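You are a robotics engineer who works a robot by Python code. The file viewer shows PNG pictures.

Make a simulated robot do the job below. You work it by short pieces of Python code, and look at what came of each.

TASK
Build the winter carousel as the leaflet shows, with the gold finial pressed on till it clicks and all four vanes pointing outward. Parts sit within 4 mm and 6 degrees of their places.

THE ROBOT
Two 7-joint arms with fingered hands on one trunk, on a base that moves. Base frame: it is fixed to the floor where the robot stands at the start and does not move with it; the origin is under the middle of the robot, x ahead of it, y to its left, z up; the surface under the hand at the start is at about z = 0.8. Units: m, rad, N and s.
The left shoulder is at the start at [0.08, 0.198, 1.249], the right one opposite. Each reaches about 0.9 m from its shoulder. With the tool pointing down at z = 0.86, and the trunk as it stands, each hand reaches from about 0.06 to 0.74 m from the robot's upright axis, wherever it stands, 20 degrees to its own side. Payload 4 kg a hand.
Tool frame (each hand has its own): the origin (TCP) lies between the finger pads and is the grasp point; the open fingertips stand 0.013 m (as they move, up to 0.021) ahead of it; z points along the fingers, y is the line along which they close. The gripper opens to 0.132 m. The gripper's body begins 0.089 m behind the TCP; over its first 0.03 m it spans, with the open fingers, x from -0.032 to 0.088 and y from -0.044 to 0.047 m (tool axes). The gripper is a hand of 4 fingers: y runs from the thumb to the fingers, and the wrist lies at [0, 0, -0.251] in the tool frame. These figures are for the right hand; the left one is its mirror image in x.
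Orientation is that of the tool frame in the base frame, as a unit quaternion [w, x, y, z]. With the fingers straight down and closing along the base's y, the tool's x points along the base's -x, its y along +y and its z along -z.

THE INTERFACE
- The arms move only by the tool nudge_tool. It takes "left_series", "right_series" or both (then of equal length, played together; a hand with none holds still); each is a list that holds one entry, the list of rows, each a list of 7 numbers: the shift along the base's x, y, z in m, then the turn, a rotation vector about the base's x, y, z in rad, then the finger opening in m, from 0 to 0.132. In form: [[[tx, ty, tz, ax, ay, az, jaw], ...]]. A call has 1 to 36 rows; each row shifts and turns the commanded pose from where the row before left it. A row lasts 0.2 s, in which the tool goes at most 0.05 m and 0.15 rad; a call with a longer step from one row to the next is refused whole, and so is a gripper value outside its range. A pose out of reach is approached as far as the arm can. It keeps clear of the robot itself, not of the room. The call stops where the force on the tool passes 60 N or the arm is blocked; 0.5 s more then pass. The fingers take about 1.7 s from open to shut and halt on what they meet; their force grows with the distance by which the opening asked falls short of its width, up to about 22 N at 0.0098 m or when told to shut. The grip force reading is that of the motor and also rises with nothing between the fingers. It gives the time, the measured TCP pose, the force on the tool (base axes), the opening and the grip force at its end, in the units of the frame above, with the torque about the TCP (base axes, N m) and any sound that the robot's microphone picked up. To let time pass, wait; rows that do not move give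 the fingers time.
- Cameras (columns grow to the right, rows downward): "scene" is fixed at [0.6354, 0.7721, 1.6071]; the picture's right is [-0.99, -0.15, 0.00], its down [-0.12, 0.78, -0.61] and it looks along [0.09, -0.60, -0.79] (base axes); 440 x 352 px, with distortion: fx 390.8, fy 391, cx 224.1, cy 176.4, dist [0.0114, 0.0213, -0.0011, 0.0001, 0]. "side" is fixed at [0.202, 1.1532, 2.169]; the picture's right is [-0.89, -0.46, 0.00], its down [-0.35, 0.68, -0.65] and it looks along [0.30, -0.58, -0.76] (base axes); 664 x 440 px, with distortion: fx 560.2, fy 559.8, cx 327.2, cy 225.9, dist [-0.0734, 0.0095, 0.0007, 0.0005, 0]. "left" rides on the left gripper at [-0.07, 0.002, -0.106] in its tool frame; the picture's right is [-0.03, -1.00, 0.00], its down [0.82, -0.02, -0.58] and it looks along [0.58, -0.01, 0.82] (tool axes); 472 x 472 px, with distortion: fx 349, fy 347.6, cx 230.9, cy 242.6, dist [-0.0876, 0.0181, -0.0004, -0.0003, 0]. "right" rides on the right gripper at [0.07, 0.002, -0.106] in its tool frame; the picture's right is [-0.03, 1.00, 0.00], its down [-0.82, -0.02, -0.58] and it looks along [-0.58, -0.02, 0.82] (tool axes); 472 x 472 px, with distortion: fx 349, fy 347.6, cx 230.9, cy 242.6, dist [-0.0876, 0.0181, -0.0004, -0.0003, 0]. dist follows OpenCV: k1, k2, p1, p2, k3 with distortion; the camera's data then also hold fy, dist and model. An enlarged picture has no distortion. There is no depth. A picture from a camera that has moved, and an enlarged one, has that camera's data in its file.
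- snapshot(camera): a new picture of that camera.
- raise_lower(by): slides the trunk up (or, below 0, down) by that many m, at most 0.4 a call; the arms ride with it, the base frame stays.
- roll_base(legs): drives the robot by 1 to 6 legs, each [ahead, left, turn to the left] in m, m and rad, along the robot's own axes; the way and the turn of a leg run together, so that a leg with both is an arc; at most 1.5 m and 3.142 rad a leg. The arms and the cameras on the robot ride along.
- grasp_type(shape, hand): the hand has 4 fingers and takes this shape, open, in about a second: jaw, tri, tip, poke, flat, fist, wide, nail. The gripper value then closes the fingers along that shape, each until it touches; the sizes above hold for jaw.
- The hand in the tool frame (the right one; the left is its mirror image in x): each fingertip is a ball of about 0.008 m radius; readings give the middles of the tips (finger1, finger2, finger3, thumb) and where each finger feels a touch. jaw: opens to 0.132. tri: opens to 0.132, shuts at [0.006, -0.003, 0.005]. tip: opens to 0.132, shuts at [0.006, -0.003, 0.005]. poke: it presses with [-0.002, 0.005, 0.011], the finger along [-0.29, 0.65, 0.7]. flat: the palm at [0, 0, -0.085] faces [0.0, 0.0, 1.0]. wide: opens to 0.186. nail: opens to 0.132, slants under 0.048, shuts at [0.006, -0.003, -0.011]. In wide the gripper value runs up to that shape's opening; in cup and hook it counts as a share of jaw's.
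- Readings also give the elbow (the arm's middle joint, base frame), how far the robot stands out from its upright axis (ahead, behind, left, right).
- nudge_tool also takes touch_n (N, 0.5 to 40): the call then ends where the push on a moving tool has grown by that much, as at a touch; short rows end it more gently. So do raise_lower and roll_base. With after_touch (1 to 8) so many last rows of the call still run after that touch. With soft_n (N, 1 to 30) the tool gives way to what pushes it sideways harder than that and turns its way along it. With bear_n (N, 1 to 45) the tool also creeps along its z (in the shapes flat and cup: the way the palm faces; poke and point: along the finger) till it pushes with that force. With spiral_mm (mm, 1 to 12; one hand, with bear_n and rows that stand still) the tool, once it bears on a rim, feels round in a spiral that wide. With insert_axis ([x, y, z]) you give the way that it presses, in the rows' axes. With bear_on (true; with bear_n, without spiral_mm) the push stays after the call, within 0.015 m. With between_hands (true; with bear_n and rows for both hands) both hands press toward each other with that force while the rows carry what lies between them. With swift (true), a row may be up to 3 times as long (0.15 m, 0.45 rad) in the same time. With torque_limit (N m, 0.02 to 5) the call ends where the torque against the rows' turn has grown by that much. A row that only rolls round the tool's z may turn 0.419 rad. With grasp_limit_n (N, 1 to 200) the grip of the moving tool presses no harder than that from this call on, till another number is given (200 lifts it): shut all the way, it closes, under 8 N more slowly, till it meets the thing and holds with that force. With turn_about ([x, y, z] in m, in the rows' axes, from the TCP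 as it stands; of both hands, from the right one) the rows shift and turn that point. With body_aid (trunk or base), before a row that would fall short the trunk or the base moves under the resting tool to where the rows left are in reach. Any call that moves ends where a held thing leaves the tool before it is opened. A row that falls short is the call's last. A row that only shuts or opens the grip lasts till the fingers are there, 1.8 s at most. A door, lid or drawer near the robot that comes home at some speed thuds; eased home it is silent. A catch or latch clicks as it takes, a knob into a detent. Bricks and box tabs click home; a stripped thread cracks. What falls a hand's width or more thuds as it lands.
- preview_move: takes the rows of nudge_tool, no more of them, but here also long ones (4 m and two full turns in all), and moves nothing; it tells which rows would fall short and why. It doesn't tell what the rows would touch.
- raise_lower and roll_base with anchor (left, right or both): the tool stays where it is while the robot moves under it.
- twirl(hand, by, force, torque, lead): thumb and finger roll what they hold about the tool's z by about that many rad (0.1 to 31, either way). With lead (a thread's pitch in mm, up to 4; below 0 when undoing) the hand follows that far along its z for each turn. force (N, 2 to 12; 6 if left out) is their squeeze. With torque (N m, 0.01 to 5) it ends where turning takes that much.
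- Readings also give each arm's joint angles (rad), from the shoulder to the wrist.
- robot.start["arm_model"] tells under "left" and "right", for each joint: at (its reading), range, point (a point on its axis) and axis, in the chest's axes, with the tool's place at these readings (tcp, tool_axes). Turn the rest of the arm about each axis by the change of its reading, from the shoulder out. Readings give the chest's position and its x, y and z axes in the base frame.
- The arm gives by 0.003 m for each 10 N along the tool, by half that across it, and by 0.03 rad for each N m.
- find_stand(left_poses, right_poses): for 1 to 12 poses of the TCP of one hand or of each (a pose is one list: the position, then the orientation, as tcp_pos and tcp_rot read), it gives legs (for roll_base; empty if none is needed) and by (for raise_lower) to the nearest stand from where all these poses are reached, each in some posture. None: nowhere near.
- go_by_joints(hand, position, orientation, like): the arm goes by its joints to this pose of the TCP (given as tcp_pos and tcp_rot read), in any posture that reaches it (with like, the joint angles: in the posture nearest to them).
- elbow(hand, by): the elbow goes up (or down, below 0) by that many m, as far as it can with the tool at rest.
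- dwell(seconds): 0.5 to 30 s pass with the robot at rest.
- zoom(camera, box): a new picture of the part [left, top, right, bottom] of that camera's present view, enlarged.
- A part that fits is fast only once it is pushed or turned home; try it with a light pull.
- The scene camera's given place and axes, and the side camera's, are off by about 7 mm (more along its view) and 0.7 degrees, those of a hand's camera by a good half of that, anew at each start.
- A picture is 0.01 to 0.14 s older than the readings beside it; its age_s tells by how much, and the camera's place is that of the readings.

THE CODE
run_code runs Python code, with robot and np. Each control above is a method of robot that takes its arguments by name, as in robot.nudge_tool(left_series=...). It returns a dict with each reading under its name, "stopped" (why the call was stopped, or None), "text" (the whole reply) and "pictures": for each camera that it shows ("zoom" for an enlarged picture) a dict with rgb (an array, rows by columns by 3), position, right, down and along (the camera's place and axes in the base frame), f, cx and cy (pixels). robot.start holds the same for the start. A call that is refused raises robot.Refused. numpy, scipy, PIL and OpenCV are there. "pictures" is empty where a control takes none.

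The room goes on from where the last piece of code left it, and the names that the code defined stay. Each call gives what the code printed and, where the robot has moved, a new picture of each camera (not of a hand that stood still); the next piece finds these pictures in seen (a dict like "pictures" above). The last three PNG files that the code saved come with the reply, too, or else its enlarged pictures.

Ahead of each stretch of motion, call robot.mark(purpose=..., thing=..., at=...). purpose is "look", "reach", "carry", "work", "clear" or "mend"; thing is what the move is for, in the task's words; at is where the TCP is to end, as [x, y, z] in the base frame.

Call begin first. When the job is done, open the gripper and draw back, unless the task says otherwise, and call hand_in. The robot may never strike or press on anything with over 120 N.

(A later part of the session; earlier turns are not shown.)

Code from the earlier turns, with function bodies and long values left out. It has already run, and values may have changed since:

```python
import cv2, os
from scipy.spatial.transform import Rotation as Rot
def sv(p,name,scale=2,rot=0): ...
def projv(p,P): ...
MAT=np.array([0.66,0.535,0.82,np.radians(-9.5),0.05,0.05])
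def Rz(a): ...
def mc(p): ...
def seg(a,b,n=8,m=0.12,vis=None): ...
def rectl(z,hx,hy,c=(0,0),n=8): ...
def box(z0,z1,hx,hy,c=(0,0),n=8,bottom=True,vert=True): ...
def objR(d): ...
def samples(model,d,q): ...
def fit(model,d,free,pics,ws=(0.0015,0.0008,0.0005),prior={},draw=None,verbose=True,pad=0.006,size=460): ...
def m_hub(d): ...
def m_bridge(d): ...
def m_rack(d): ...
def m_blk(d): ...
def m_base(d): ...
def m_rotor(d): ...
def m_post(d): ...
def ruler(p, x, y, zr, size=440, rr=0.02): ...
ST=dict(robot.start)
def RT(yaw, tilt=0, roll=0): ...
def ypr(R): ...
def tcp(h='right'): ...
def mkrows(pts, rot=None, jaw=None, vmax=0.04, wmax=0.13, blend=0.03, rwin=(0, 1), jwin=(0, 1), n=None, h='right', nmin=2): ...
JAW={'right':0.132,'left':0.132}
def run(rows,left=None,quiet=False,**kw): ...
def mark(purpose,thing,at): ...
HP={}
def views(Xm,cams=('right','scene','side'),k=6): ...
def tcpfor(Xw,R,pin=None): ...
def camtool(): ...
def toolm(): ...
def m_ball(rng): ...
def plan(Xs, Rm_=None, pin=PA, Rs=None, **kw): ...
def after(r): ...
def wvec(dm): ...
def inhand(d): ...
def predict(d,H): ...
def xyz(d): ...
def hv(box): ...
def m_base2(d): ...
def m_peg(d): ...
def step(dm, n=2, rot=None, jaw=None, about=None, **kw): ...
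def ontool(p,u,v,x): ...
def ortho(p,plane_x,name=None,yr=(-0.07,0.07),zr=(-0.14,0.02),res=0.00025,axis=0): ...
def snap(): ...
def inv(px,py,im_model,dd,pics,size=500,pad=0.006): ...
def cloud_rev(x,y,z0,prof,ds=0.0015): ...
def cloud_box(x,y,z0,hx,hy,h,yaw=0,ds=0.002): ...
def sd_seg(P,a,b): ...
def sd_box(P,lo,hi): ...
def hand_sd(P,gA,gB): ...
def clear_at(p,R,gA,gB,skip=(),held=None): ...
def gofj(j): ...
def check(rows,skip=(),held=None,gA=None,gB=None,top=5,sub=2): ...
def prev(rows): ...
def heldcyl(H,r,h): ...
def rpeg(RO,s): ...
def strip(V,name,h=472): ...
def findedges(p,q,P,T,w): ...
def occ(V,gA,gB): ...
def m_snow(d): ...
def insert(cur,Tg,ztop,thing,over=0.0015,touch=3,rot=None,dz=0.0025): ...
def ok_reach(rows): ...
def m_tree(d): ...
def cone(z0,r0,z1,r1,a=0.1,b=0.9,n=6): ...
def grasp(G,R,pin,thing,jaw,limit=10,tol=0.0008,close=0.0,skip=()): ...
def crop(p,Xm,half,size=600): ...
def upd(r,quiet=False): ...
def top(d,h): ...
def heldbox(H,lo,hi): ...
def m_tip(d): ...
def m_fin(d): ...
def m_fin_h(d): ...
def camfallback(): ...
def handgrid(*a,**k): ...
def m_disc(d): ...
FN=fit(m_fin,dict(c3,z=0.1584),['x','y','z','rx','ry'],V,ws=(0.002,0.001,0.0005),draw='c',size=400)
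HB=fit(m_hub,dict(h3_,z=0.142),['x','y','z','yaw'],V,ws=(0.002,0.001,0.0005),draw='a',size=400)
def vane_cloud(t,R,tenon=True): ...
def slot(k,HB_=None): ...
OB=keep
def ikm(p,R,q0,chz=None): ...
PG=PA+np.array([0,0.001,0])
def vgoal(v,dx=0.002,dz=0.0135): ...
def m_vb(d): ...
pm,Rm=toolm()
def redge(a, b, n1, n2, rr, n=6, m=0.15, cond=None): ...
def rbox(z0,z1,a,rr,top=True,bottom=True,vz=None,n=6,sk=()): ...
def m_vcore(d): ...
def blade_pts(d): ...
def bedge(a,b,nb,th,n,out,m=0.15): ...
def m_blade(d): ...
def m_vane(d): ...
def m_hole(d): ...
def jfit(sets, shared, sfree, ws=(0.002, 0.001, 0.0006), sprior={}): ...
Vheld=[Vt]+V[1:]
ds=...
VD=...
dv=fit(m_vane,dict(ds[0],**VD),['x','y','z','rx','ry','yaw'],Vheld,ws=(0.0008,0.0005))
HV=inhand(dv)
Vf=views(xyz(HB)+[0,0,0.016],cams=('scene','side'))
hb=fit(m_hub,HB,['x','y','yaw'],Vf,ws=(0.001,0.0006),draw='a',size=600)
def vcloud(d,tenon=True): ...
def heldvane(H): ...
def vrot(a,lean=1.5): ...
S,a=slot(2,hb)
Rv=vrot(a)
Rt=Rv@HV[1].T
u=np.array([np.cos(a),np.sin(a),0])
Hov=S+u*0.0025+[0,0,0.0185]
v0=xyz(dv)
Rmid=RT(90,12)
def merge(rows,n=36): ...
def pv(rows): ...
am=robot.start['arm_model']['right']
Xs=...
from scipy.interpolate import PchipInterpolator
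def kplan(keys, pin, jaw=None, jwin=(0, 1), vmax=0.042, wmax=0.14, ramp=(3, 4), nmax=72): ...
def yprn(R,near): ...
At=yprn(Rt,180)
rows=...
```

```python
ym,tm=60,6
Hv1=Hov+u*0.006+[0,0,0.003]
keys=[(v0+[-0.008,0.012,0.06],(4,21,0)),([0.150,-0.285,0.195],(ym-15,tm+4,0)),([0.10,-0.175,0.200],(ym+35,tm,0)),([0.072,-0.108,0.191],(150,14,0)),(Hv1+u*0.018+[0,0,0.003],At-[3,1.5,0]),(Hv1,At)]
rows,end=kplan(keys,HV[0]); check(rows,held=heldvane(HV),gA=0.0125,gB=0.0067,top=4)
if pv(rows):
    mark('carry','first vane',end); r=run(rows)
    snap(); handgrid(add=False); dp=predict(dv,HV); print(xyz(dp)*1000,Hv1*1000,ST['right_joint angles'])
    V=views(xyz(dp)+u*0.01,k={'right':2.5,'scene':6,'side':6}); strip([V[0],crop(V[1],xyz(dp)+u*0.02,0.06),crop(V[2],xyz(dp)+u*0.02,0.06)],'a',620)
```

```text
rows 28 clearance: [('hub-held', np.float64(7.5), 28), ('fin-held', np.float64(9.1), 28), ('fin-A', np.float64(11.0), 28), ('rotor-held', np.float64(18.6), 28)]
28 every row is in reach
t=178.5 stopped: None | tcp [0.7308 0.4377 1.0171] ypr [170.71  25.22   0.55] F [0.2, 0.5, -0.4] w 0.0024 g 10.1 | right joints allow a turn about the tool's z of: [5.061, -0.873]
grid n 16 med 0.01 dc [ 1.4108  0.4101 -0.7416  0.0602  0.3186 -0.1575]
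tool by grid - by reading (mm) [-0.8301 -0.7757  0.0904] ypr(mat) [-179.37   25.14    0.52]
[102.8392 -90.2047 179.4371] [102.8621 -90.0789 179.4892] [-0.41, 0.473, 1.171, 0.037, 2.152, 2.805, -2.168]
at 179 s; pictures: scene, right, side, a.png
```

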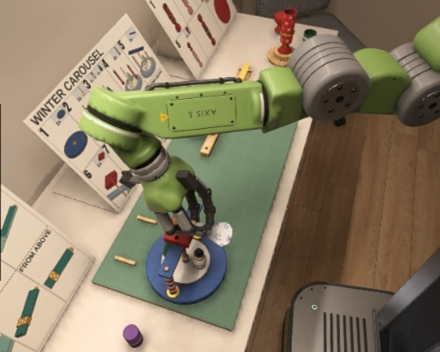

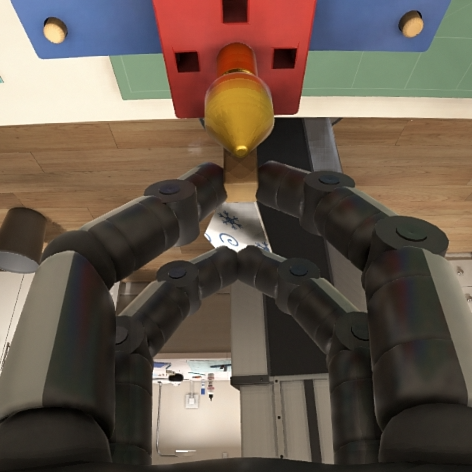

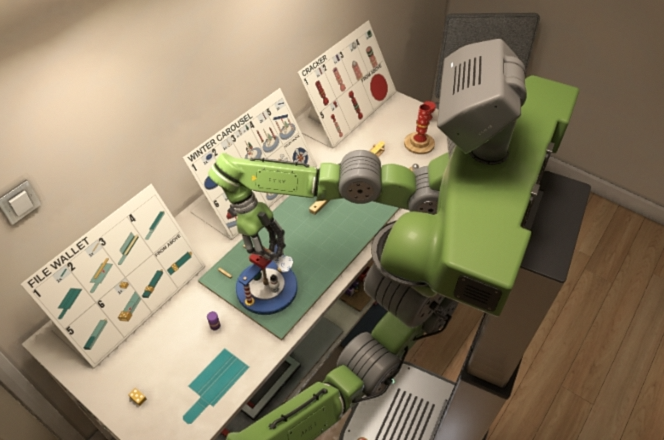

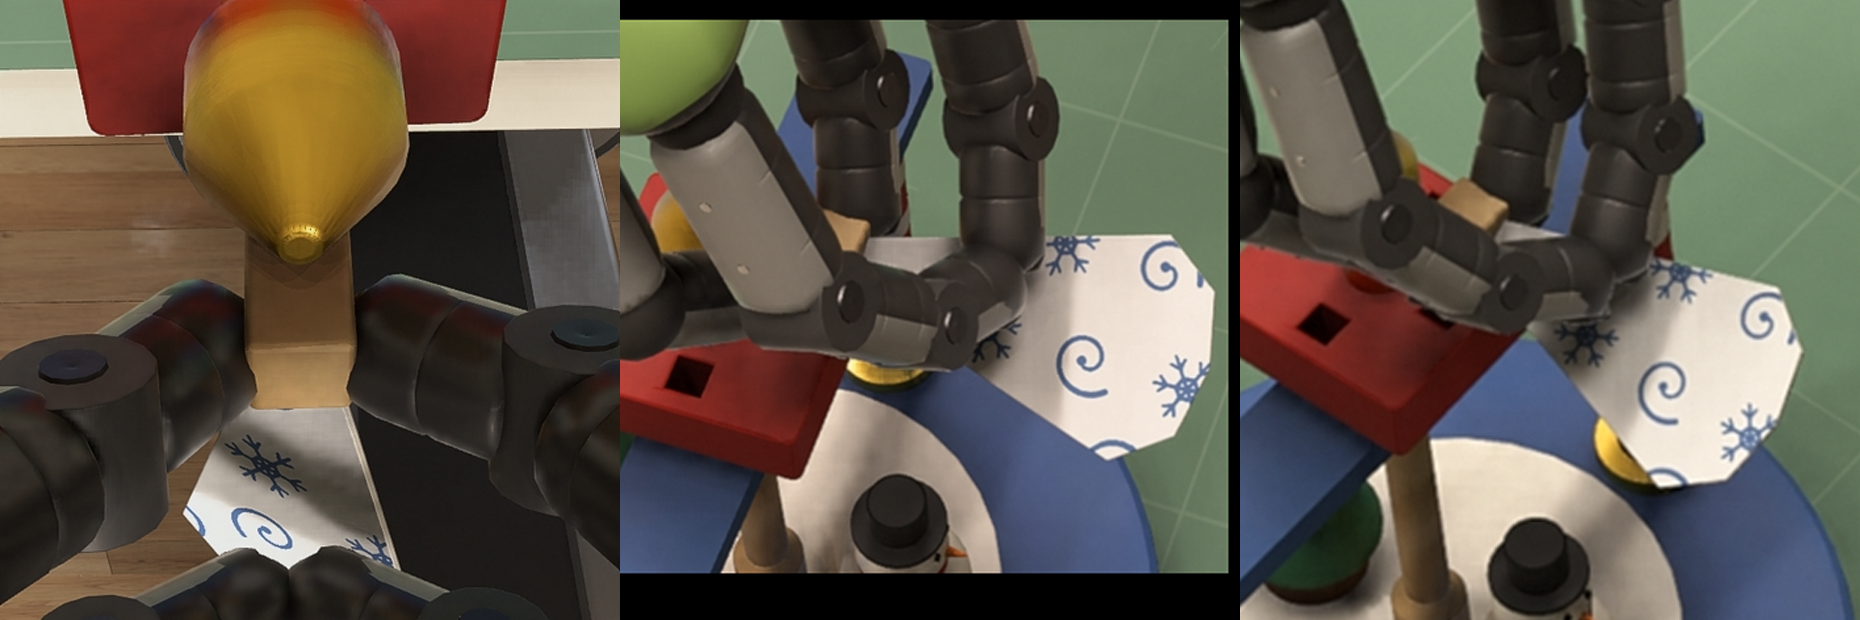

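```python
def finocc(V,extra=None):
    for p in V: p['occ2']=extra or []
    return V
_fe2=findedges
def findedges(p,q,P,T,w):
    e,nv,ok,ppm=_fe2(p,q,P,T,w)
    if 'occ2' in p:
        D=q['position']-P; D/=np.linalg.norm(D,axis=1)[:,None]; s=np.arange(0.001,0.10,0.001); X=(P[:,None]+D[:,None]*s[None,:,None]).reshape(-1,3)
        z=X[:,2]-FN['z']; rr=np.interp(z,[0,0.014,0.022,0.032,0.044],[0.007,0.007,0.0105,0.0105,0.002],left=-1,right=-1)
        m=np.hypot(X[:,0]-HB['x'],X[:,1]-HB['y'])<rr+0.0006
        for f in p['occ2']: m|=f(X)<0.0004
        ok&=~m.reshape(len(P),-1).any(1)
    return e,nv,ok,ppm
def sdv(d):
    H=(xyz(d),objR(d)); return heldvane(H)
def m_hub2(d): return rbox(0,d['h'],d['a'],0.0012,n=12,vz=(0,d['h']))+sum([rectl(d['h'],d['s'],d['s'],(d['e']*i,d['e']*j),5) for i,j in((1,0),(0,1),(-1,0),(0,-1))],[])
def look_hub(dp,others=(),draw=True):
    Hh=[hv([150,0,330,180]),hv([180,120,300,270])]; occ(Hh,0.0125,0.0067)
    F=views((xyz(dp)+xyz(HB)+[0,0,0.016])/2+objR(dp)[:,0]*0.015,cams=('scene','side')); occ(F,0.0125,0.0067)
    ob=[sdv(o) for o in others]
    finocc([Hh[0]]+F,ob+[sdv(dp)])
    print('hub/hand ',end=''); h1=fit(m_hub2,HB,['x','y','z','yaw'],[Hh[0]],ws=(0.0012,0.0006,0.0004),prior={'z':0.001})
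    print('hub/fixed',end=' '); h2=fit(m_hub2,HB,['x','y','yaw'],F,ws=(0.0012,0.0006))
    if draw: fit(m_hub2,h1,[],[Hh[0]]+F,ws=(0.0005,),draw='a',size=600)
    finocc([Hh[1]]+F,ob)
    print('pred      ',(xyz(dp)*1000).round(2),np.degrees([dp['rx'],dp['ry'],dp['yaw']]).round(2))
    pr={'x':0.0003,'y':0.0003,'z':0.0003,'rx':0.02,'ry':0.02,'yaw':0.02}
    print('vane/hand',end=' '); v1=fit(m_vane,dp,list(pr),[Hh[1]],ws=(0.0008,0.0005,0.0003),prior=pr)
    print('vane/fix ',end=' '); v2=fit(m_vane,v1,['x','y','z'],F,ws=(0.001,0.0006),prior={'x':0.001,'y':0.001,'z':0.001})
    if draw: fit(m_vane,v1,[],[Hh[1]]+F,ws=(0.0005,),draw='b',size=600)
    return h1,h2,v1,v2
h1,h2,v1,v2=look_hub(dp)
```

```text
hub/hand x=128.86(0.06) y=-89.26(0.02) z=142.91(0.09) yaw=1.27(0.05) | n=86 inl=0.97
hub/fixed x=128.03(0.07) y=-89.55(0.05) yaw=-0.02(0.28) | n=118 inl=0.86
pred       [102.84 -90.2  179.44] [  -0.33   -1.09 -179.01]
vane/hand x=102.55(0.28) y=-90.22(0.03) z=179.08(0.21) rx=-0.45(0.17) ry=-1.21(0.08) yaw=-179.11(0.04) | n=55 inl=0.96
vane/fix  x=102.24(0.20) y=-89.98(0.26) z=179.89(0.51) | n=77 inl=0.92
at 179 s; pictures: a.png, b.png
```

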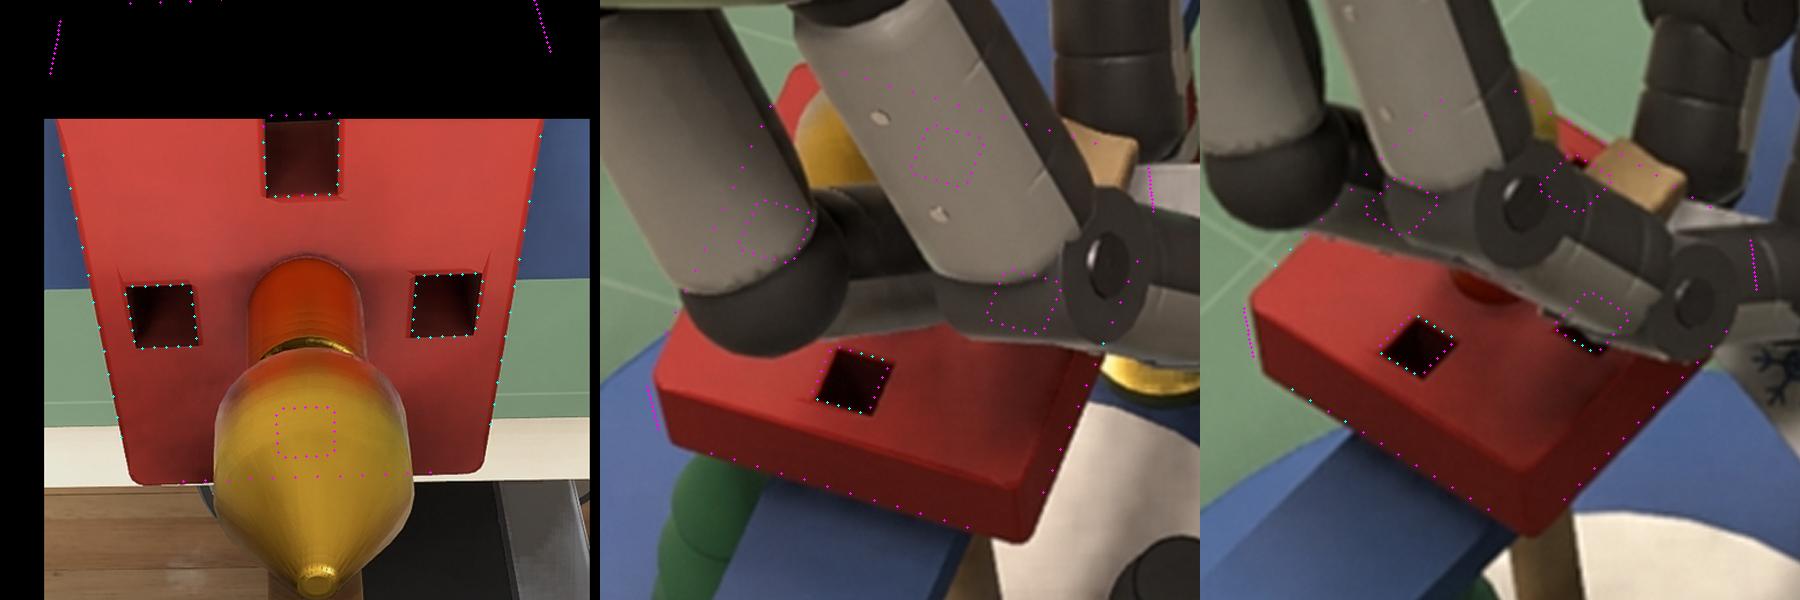

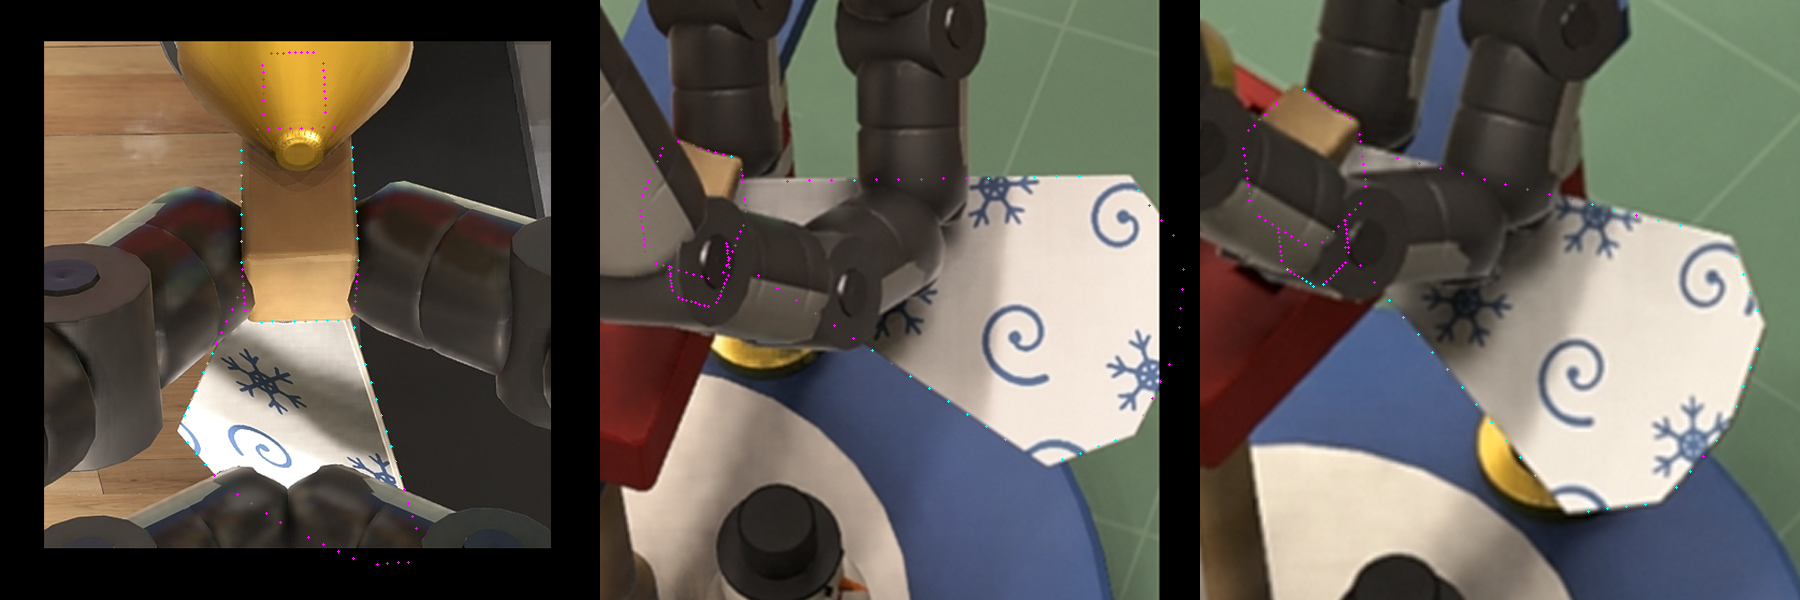

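```python
def m_hub2(d):
    L=[]; N=[(1,0,0),(0,1,0),(-1,0,0),(0,-1,0)]; a=d['a']
    for i in range(4):
        n1=np.array(N[i]);n2=np.array(N[(i+1)%4])
        L.append(redge(a*(n1-n2)+[0,0,d['h']],a*(n1+n2)+[0,0,d['h']],n1,(0,0,1),0.0008,12,m=0.08))
        L.append(redge(a*(n1-n2),a*(n1+n2),n1,(0,0,-1),0.0008,12,m=0.08))
    return L+sum([rectl(d['h'],d['s'],d['s'],(d['e']*i,d['e']*j),5) for i,j in((1,0),(0,1),(-1,0),(0,-1))],[])
HBc=fit(m_hub2,hb,['x','y','yaw','a'],finocc([dict(p) for p in Vf]),ws=(0.001,0.0006)); HB=dict(HBc)
def tipof(v): return xyz(v)+objR(v)@[0,0,-0.014]
def report(k,h1,h2,v1,v2):
    S1,a1=slot(k,h1); S2,a2=slot(k,h2); e1=S1-tipof(v1); e2=S2-tipof(v2)
    print('hole - tip: hand',(e1*1000).round(2),'fixed',(e2*1000).round(2),'dyaw %.2f'%np.degrees((a1-v1['yaw']+np.pi)%(2*np.pi)-np.pi)); return e1,e2
h1,h2,v1,v2=look_hub(dp,draw=False); e1,e2=report(2,h1,h2,v1,v2)
e=np.array([(e1[0]+e2[0])/2-0.0002,e1[1],e1[2]+0.0022]); print(e*1000)
rot=np.radians([0.3,0,0.3])
rows=step(e*0.6,1,rot=rot*0.6,about=tipof(v1))+step(e*0.4,1,rot=rot*0.4,about=tipof(v1))
if pv(rows+step([0,0,-0.018],3)):
    mark('carry','first vane',tcp()[0]+wvec(e)); r=run(rows,touch_n=3)
    snap(); handgrid(add=False); dp=predict(dv,HV); h1,h2,v1,v2=look_hub(dp); e1,e2=report(2,h1,h2,v1,v2); print(ST['right_joint angles'])
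```

```text
x=128.39(0.03) y=-89.58(0.02) yaw=1.18(0.08) a=25.21(0.03) | n=219 inl=1.00
hub/hand x=128.20(0.06) y=-89.29(0.02) z=141.85(0.09) yaw=1.22(0.06) | n=85 inl=0.93
hub/fixed x=128.50(0.05) y=-89.51(0.03) yaw=1.22(0.15) | n=96 inl=1.00
pred       [102.84 -90.2  179.44] [  -0.33   -1.09 -179.01]
vane/hand x=102.56(0.28) y=-90.22(0.03) z=179.09(0.21) rx=-0.45(0.17) ry=-1.21(0.08) yaw=-179.11(0.04) | n=55 inl=0.96
vane/fix  x=102.24(0.21) y=-89.95(0.27) z=179.94(0.53) | n=76 inl=0.93
hole - tip: hand [ 8.35  0.68 -7.24] fixed [ 8.98  0.19 -7.96] dyaw 0.33
[ 8.4643  0.6788 -5.0397]
5 every row is in reach
t=179.4 stopped: None | tcp [0.7391 0.4377 1.0125] ypr [171.52  24.78   0.1 ] F [-0.2, 0.7, 0.2] w 0.0024 g 9.8 | right joints allow a turn about the tool's z of: [5.236, -0.873]
grid n 16 med 0.011 dc [ 0.0369  0.7279 -0.5225 -1.362   0.6643 -0.3842]
tool by grid - by reading (mm) [ 0.2488 -2.2496  0.1816] ypr(mat) [-178.59   24.73   -0.12]
hub/hand x=128.30(0.07) y=-89.50(0.02) z=141.97(0.09) yaw=1.23(0.06) | n=92 inl=0.91
hub/fixed x=128.46(0.06) y=-89.49(0.03) yaw=1.15(0.17) | n=98 inl=0.93
pred       [112.28 -89.86 175.03] [   0.27   -1.49 -178.52]
vane/hand x=112.15(0.32) y=-89.87(0.08) z=174.81(0.24) rx=0.05(0.24) ry=-1.51(0.09) yaw=-178.59(0.07) | n=40 inl=0.93
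vane/fix  x=111.31(0.13) y=-89.02(0.18) z=176.21(0.34) | n=80 inl=0.90
hole - tip: hand [-1.22 -0.01 -2.84] fixed [-0.22 -0.83 -4.22] dyaw -0.18
[-0.4, 0.503, 1.098, 0.084, 2.157, 2.796, -2.18]
at 179 s; pictures: scene, right, side, a.png, b.png
```

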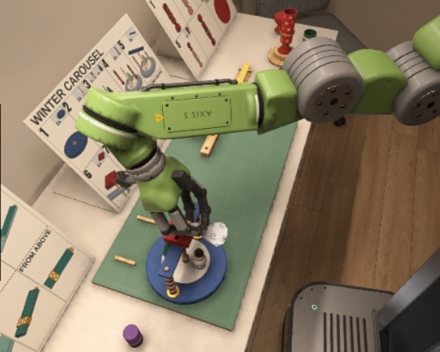

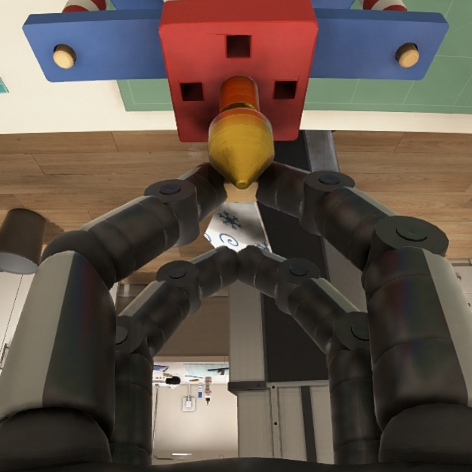

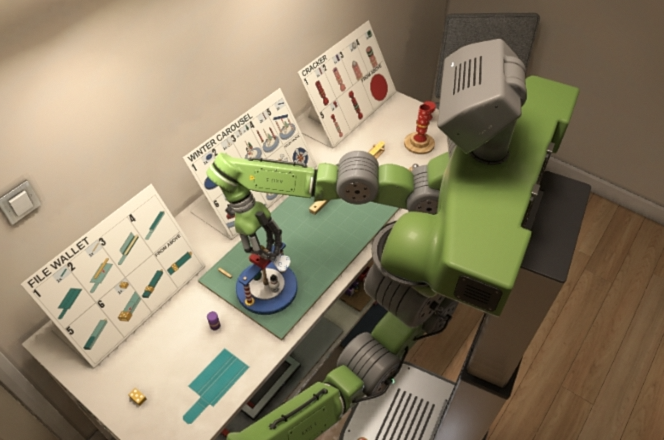

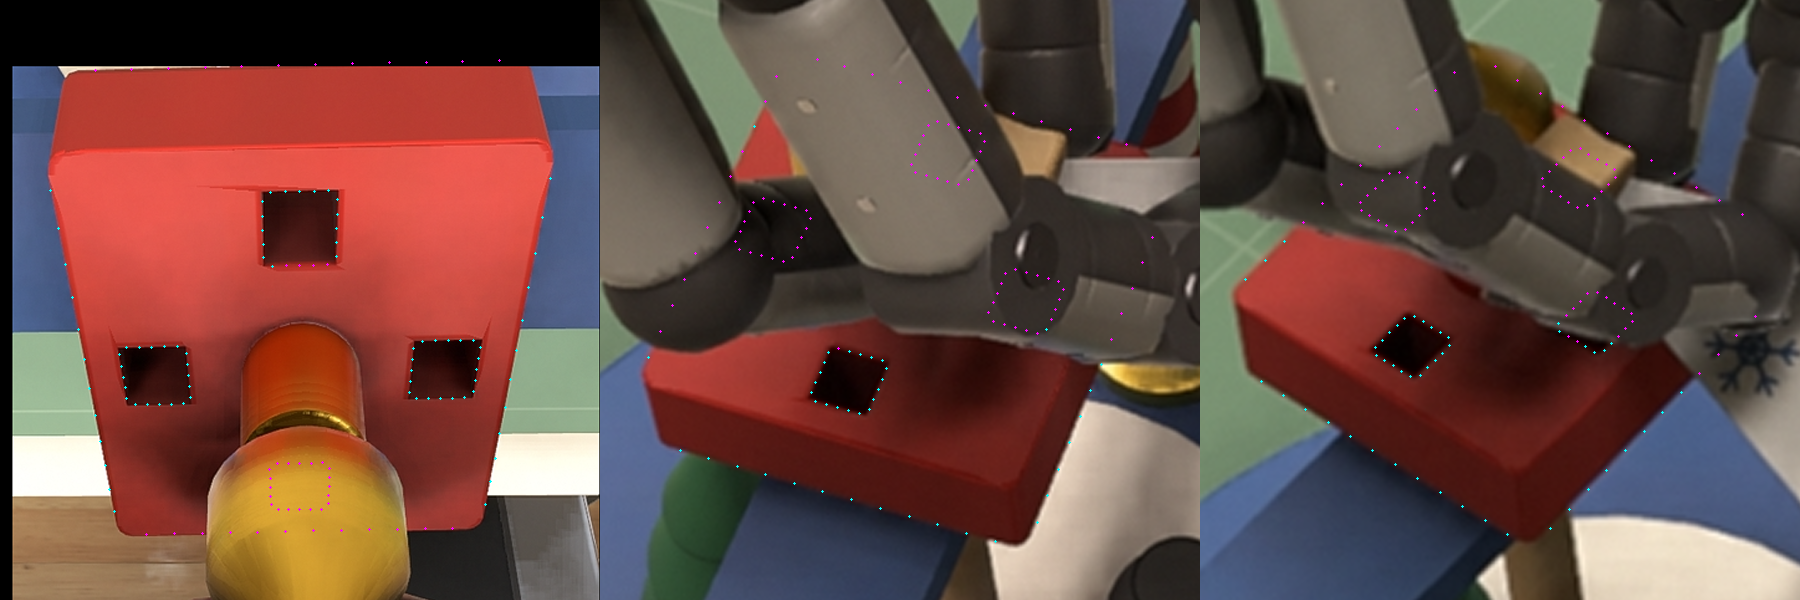

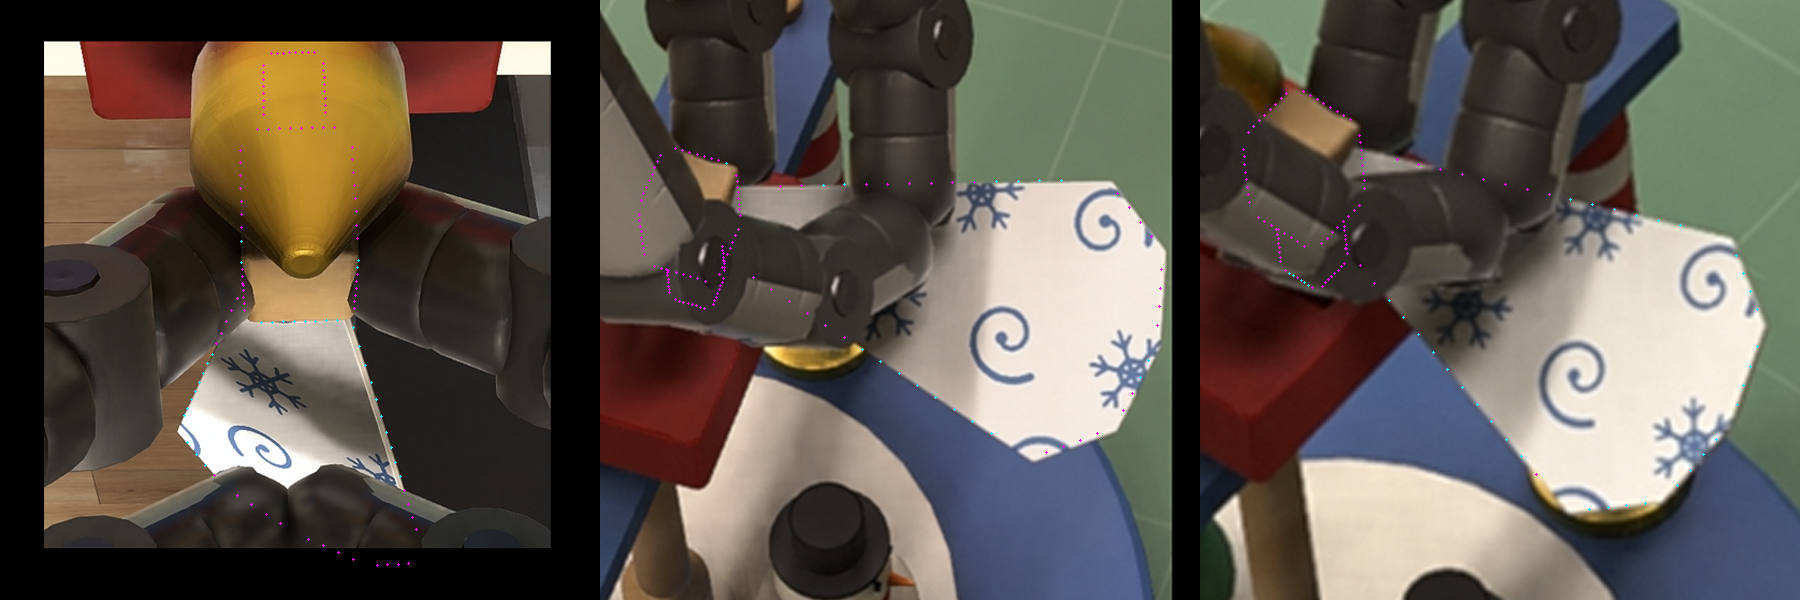

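```python
F=views(xyz(v1)+[0,0,0.004],cams=('scene','side'))
def overlay(p,items,X,half,size=800):
    c=crop(p,X,half,size); q=mc(c); im=c['rgb'].copy()
    for model,d,col in items:
        P,T=samples(model,d,q); uv=projv(q,P[np.linalg.norm(T,axis=1)>0])
        for a in uv: cv2.circle(im,(int(round(a[0])),int(round(a[1]))),2,col,-1)
    return im
X=xyz(v1)+[0,0,0.004]
sv(np.hstack([overlay(p,[(m_vcore,v1,(0,255,255)),(m_hub2,h2,(0,255,0))],X,0.022,900) for p in F]),'a',1)
Hh=hv([180,120,300,270]); sv(Hh,'b',1.6)
```

```text
at 179 s; pictures: a.png, b.png
```

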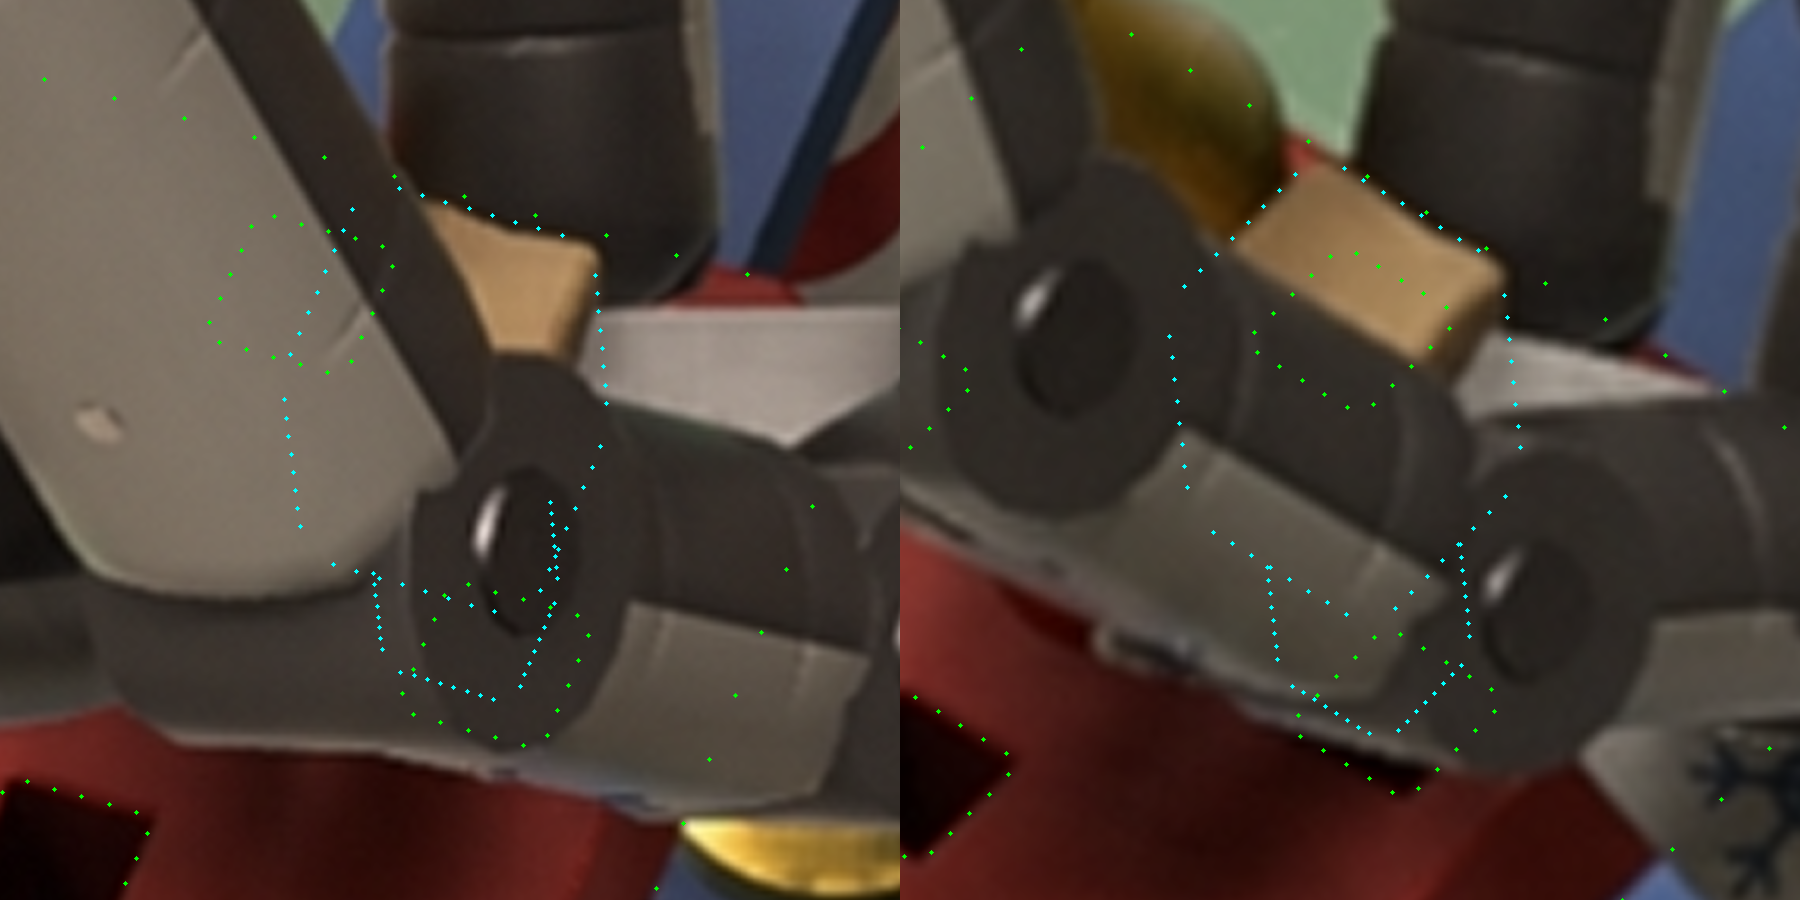

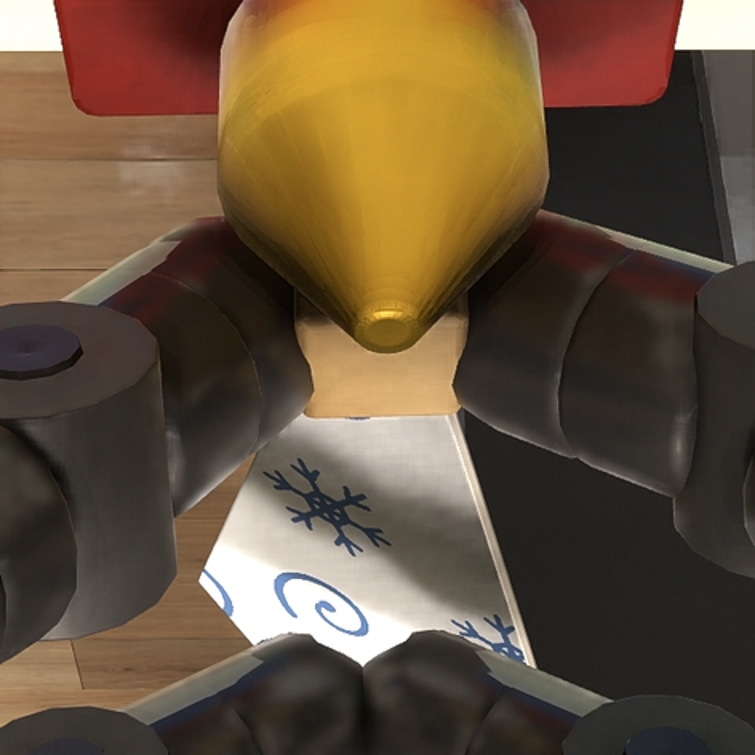

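```python
rows=step([-0.00085,0,-0.0012],1)+step([0,0,-0.0015],1)+step([0.0003,0,-0.0153],6)
mark('carry','first vane',tcp()[0]+wvec([-0.0005,0,-0.0168])); r=run(rows,touch_n=2.5)
print(r['text'][:300])
snap(); handgrid(add=False); dp=predict(dv,HV); h1,h2,v1,v2=look_hub(dp); e1,e2=report(2,h1,h2,v1,v2)
```

```text
t=181.4 stopped: None | tcp [0.7385 0.4377 0.9952] ypr [171.43  24.78   0.  ] F [-0.2, -1.2, 0.6] w 0.0024 g 10.3 | right joints allow a turn about the tool's z of: [5.236, -0.873]
time: 181.4
left_tcp_pos: [0.4479, 0.957, 0.9993]
left_tcp_rot: [0.0, -0.3, 0.954, 0.002]
left_ft_force: [0.8, 0.8, 0.3]
left_wrist_torque: [0.04, 0.02, 0.01]
left_width: 0.1319
left_gripper_force: 0.1
left_shape: jaw
left_fingertips: [[-0.0182, 0.0746, 0.0051], [0.0182, 0.0735, 0.0045], [0.0179, -0
grid n 14 med 0.004 dc [ 0.0031  0.454   0.1556 -1.4303 -0.0038  0.0325]
tool by grid - by reading (mm) [-1.2486 -0.1431 -0.533 ] ypr(mat) [-178.66   24.65   -0.18]
hub/hand x=127.86(0.08) y=-89.29(0.08) z=142.33(0.13) yaw=1.66(0.09) | n=39 inl=0.74
hub/fixed x=128.07(0.08) y=-89.66(0.04) yaw=0.28(0.18) | n=51 inl=0.96
pred       [110.23 -87.86 157.04] [   0.32   -1.56 -178.61]
vane/hand x=110.16(0.28) y=-87.89(0.19) z=157.09(0.28) rx=0.14(0.36) ry=-2.23(0.33) yaw=-178.63(0.19) | n=22 inl=0.95
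vane/fix  x=110.89(0.16) y=-88.32(0.26) z=156.70(0.45) | n=41 inl=0.66
hole - tip: hand [ 0.16 -1.92 15.23] fixed [-0.36 -1.46 15.28] dyaw 0.29
at 182 s; pictures: scene, right, side, a.png, b.png
```

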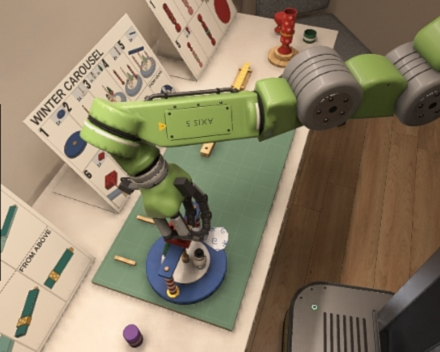

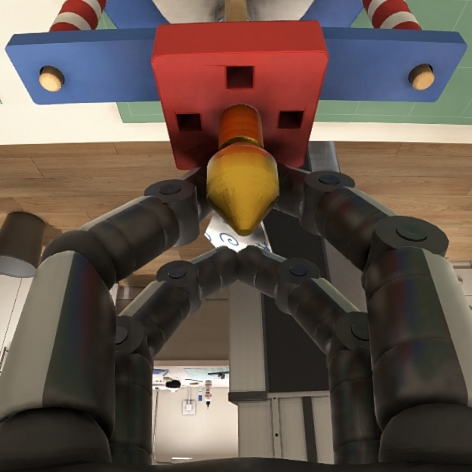

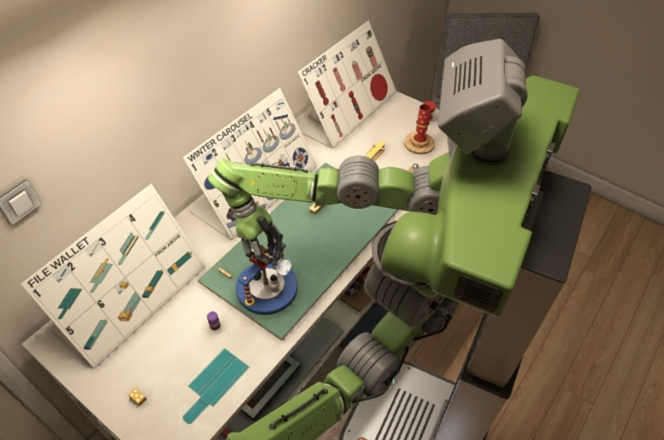

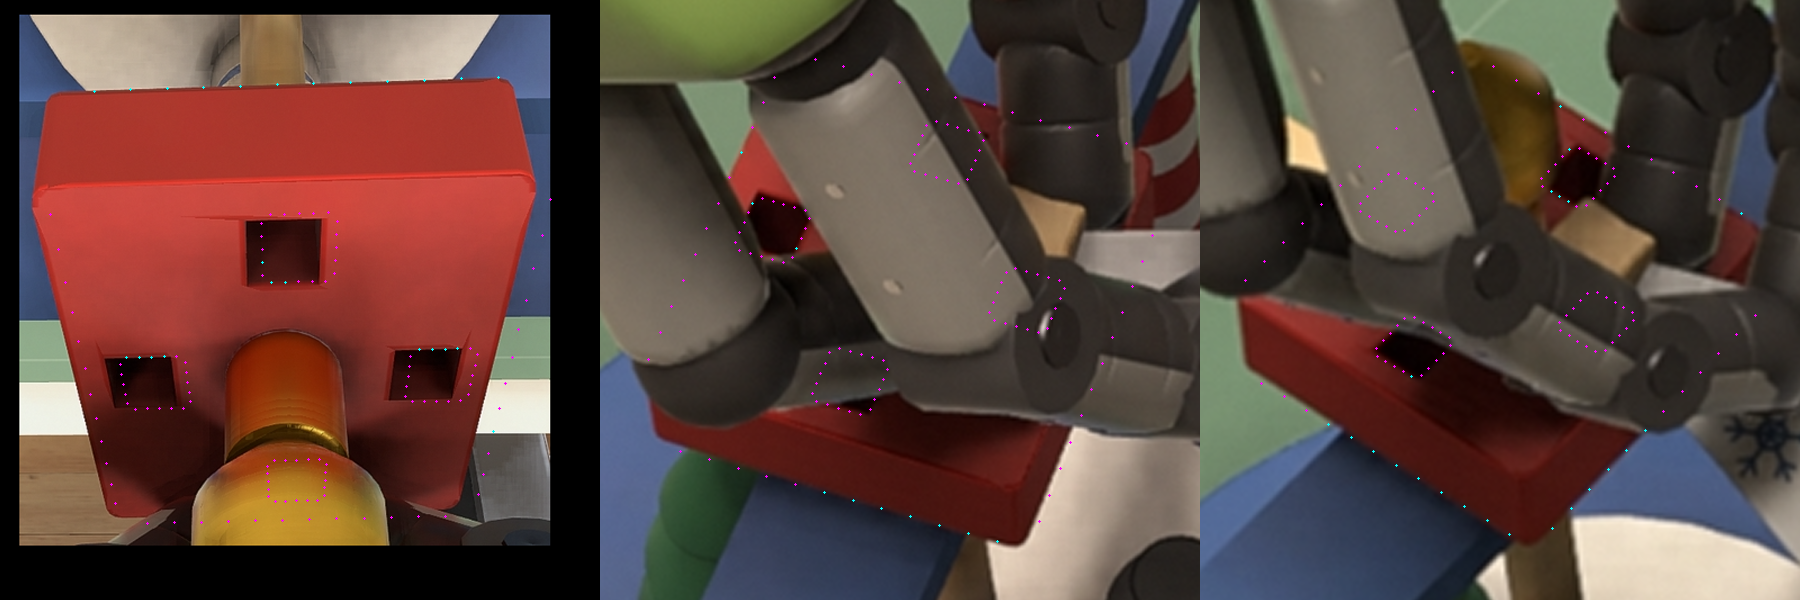

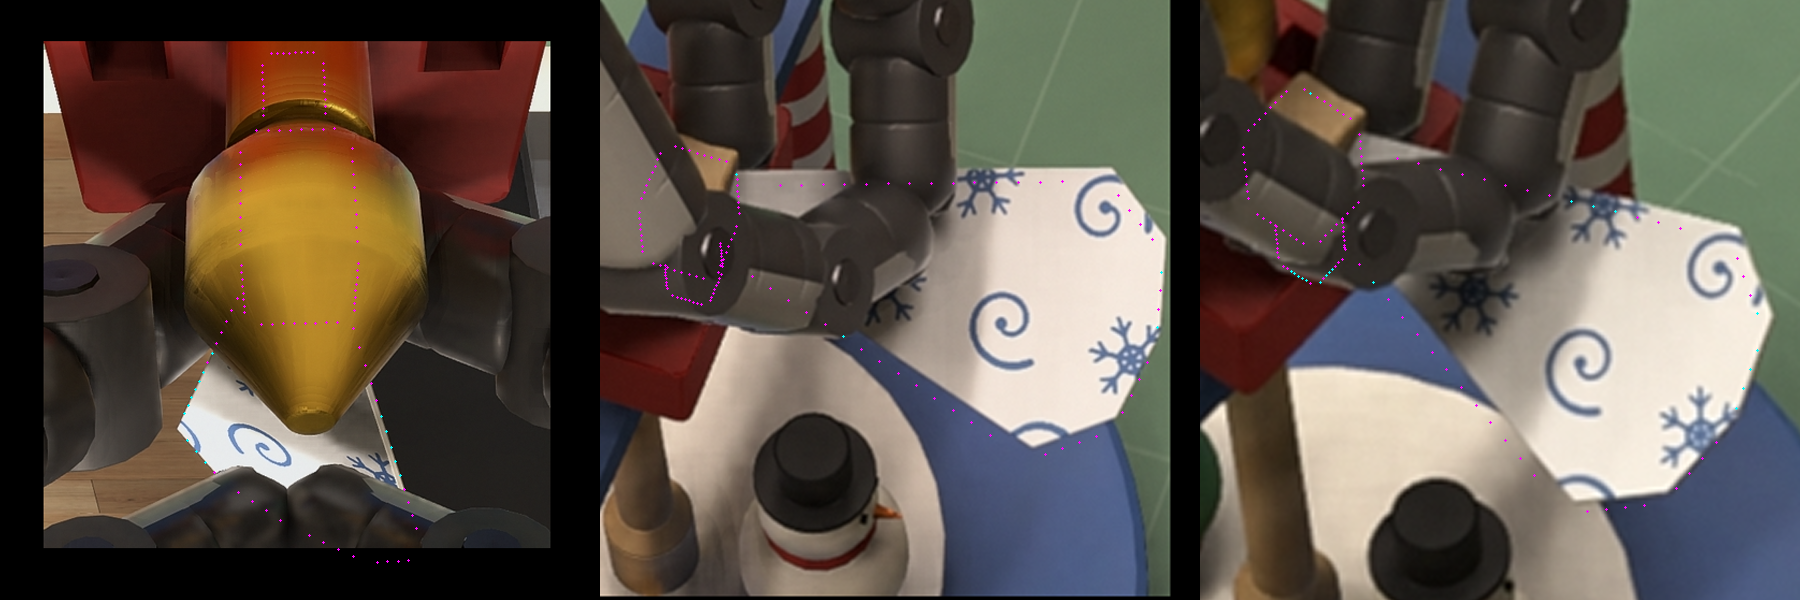

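```python
def hubpose(others=(),box=[140,0,340,200]):
    # correct the hand camera's place by the hub, whose centre is known
    p=hv(box); occ([p],0.0125,0.0067); finocc([p],[sdv(o) for o in others])
    h=fit(m_hub2,HB,['x','y','z','yaw'],[p],ws=(0.003,0.002,0.001,0.0005),prior={'z':0.002})
    dlt=xyz(HB)-xyz(h); HP['pose']=(HP['pose'][0]+dlt,HP['pose'][1]); return h
h=hubpose(); dp=predict(dv,HV); h1,h2,v1,v2=look_hub(dp); e1,e2=report(2,h1,h2,v1,v2)
r=upd(robot.dwell(seconds=0.5)); print(r['right_mean force'])
```

```text
x=127.42(0.07) y=-87.53(0.02) z=141.66(0.09) yaw=1.31(0.10) | n=93 inl=0.71
hub/hand x=128.40(0.07) y=-89.58(0.02) z=142.02(0.09) yaw=1.36(0.11) | n=95 inl=0.78
hub/fixed x=128.00(0.09) y=-89.66(0.04) yaw=0.22(0.16) | n=53 inl=0.98
pred       [111.19 -89.9  157.37] [   0.32   -1.56 -178.61]
vane/hand x=111.07(0.33) y=-89.95(0.18) z=157.49(0.33) rx=0.21(0.38) ry=-2.35(0.38) yaw=-178.65(0.19) | n=22 inl=0.95
vane/fix  x=110.25(0.13) y=-89.68(0.19) z=158.24(0.38) | n=84 inl=0.89
hole - tip: hand [-0.23 -0.09 14.53] fixed [ 0.18 -0.09 13.74] dyaw 0.01
t=182.2 stopped: None | tcp [0.7381 0.4377 0.9951] ypr [171.43  24.78   0.  ] F [0.6, -0.5, 0.9] w 0.0024 g 9.7 | 
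[0.43, -0.14, 1.8]
at 182 s; pictures: scene, side, a.png, b.png
```

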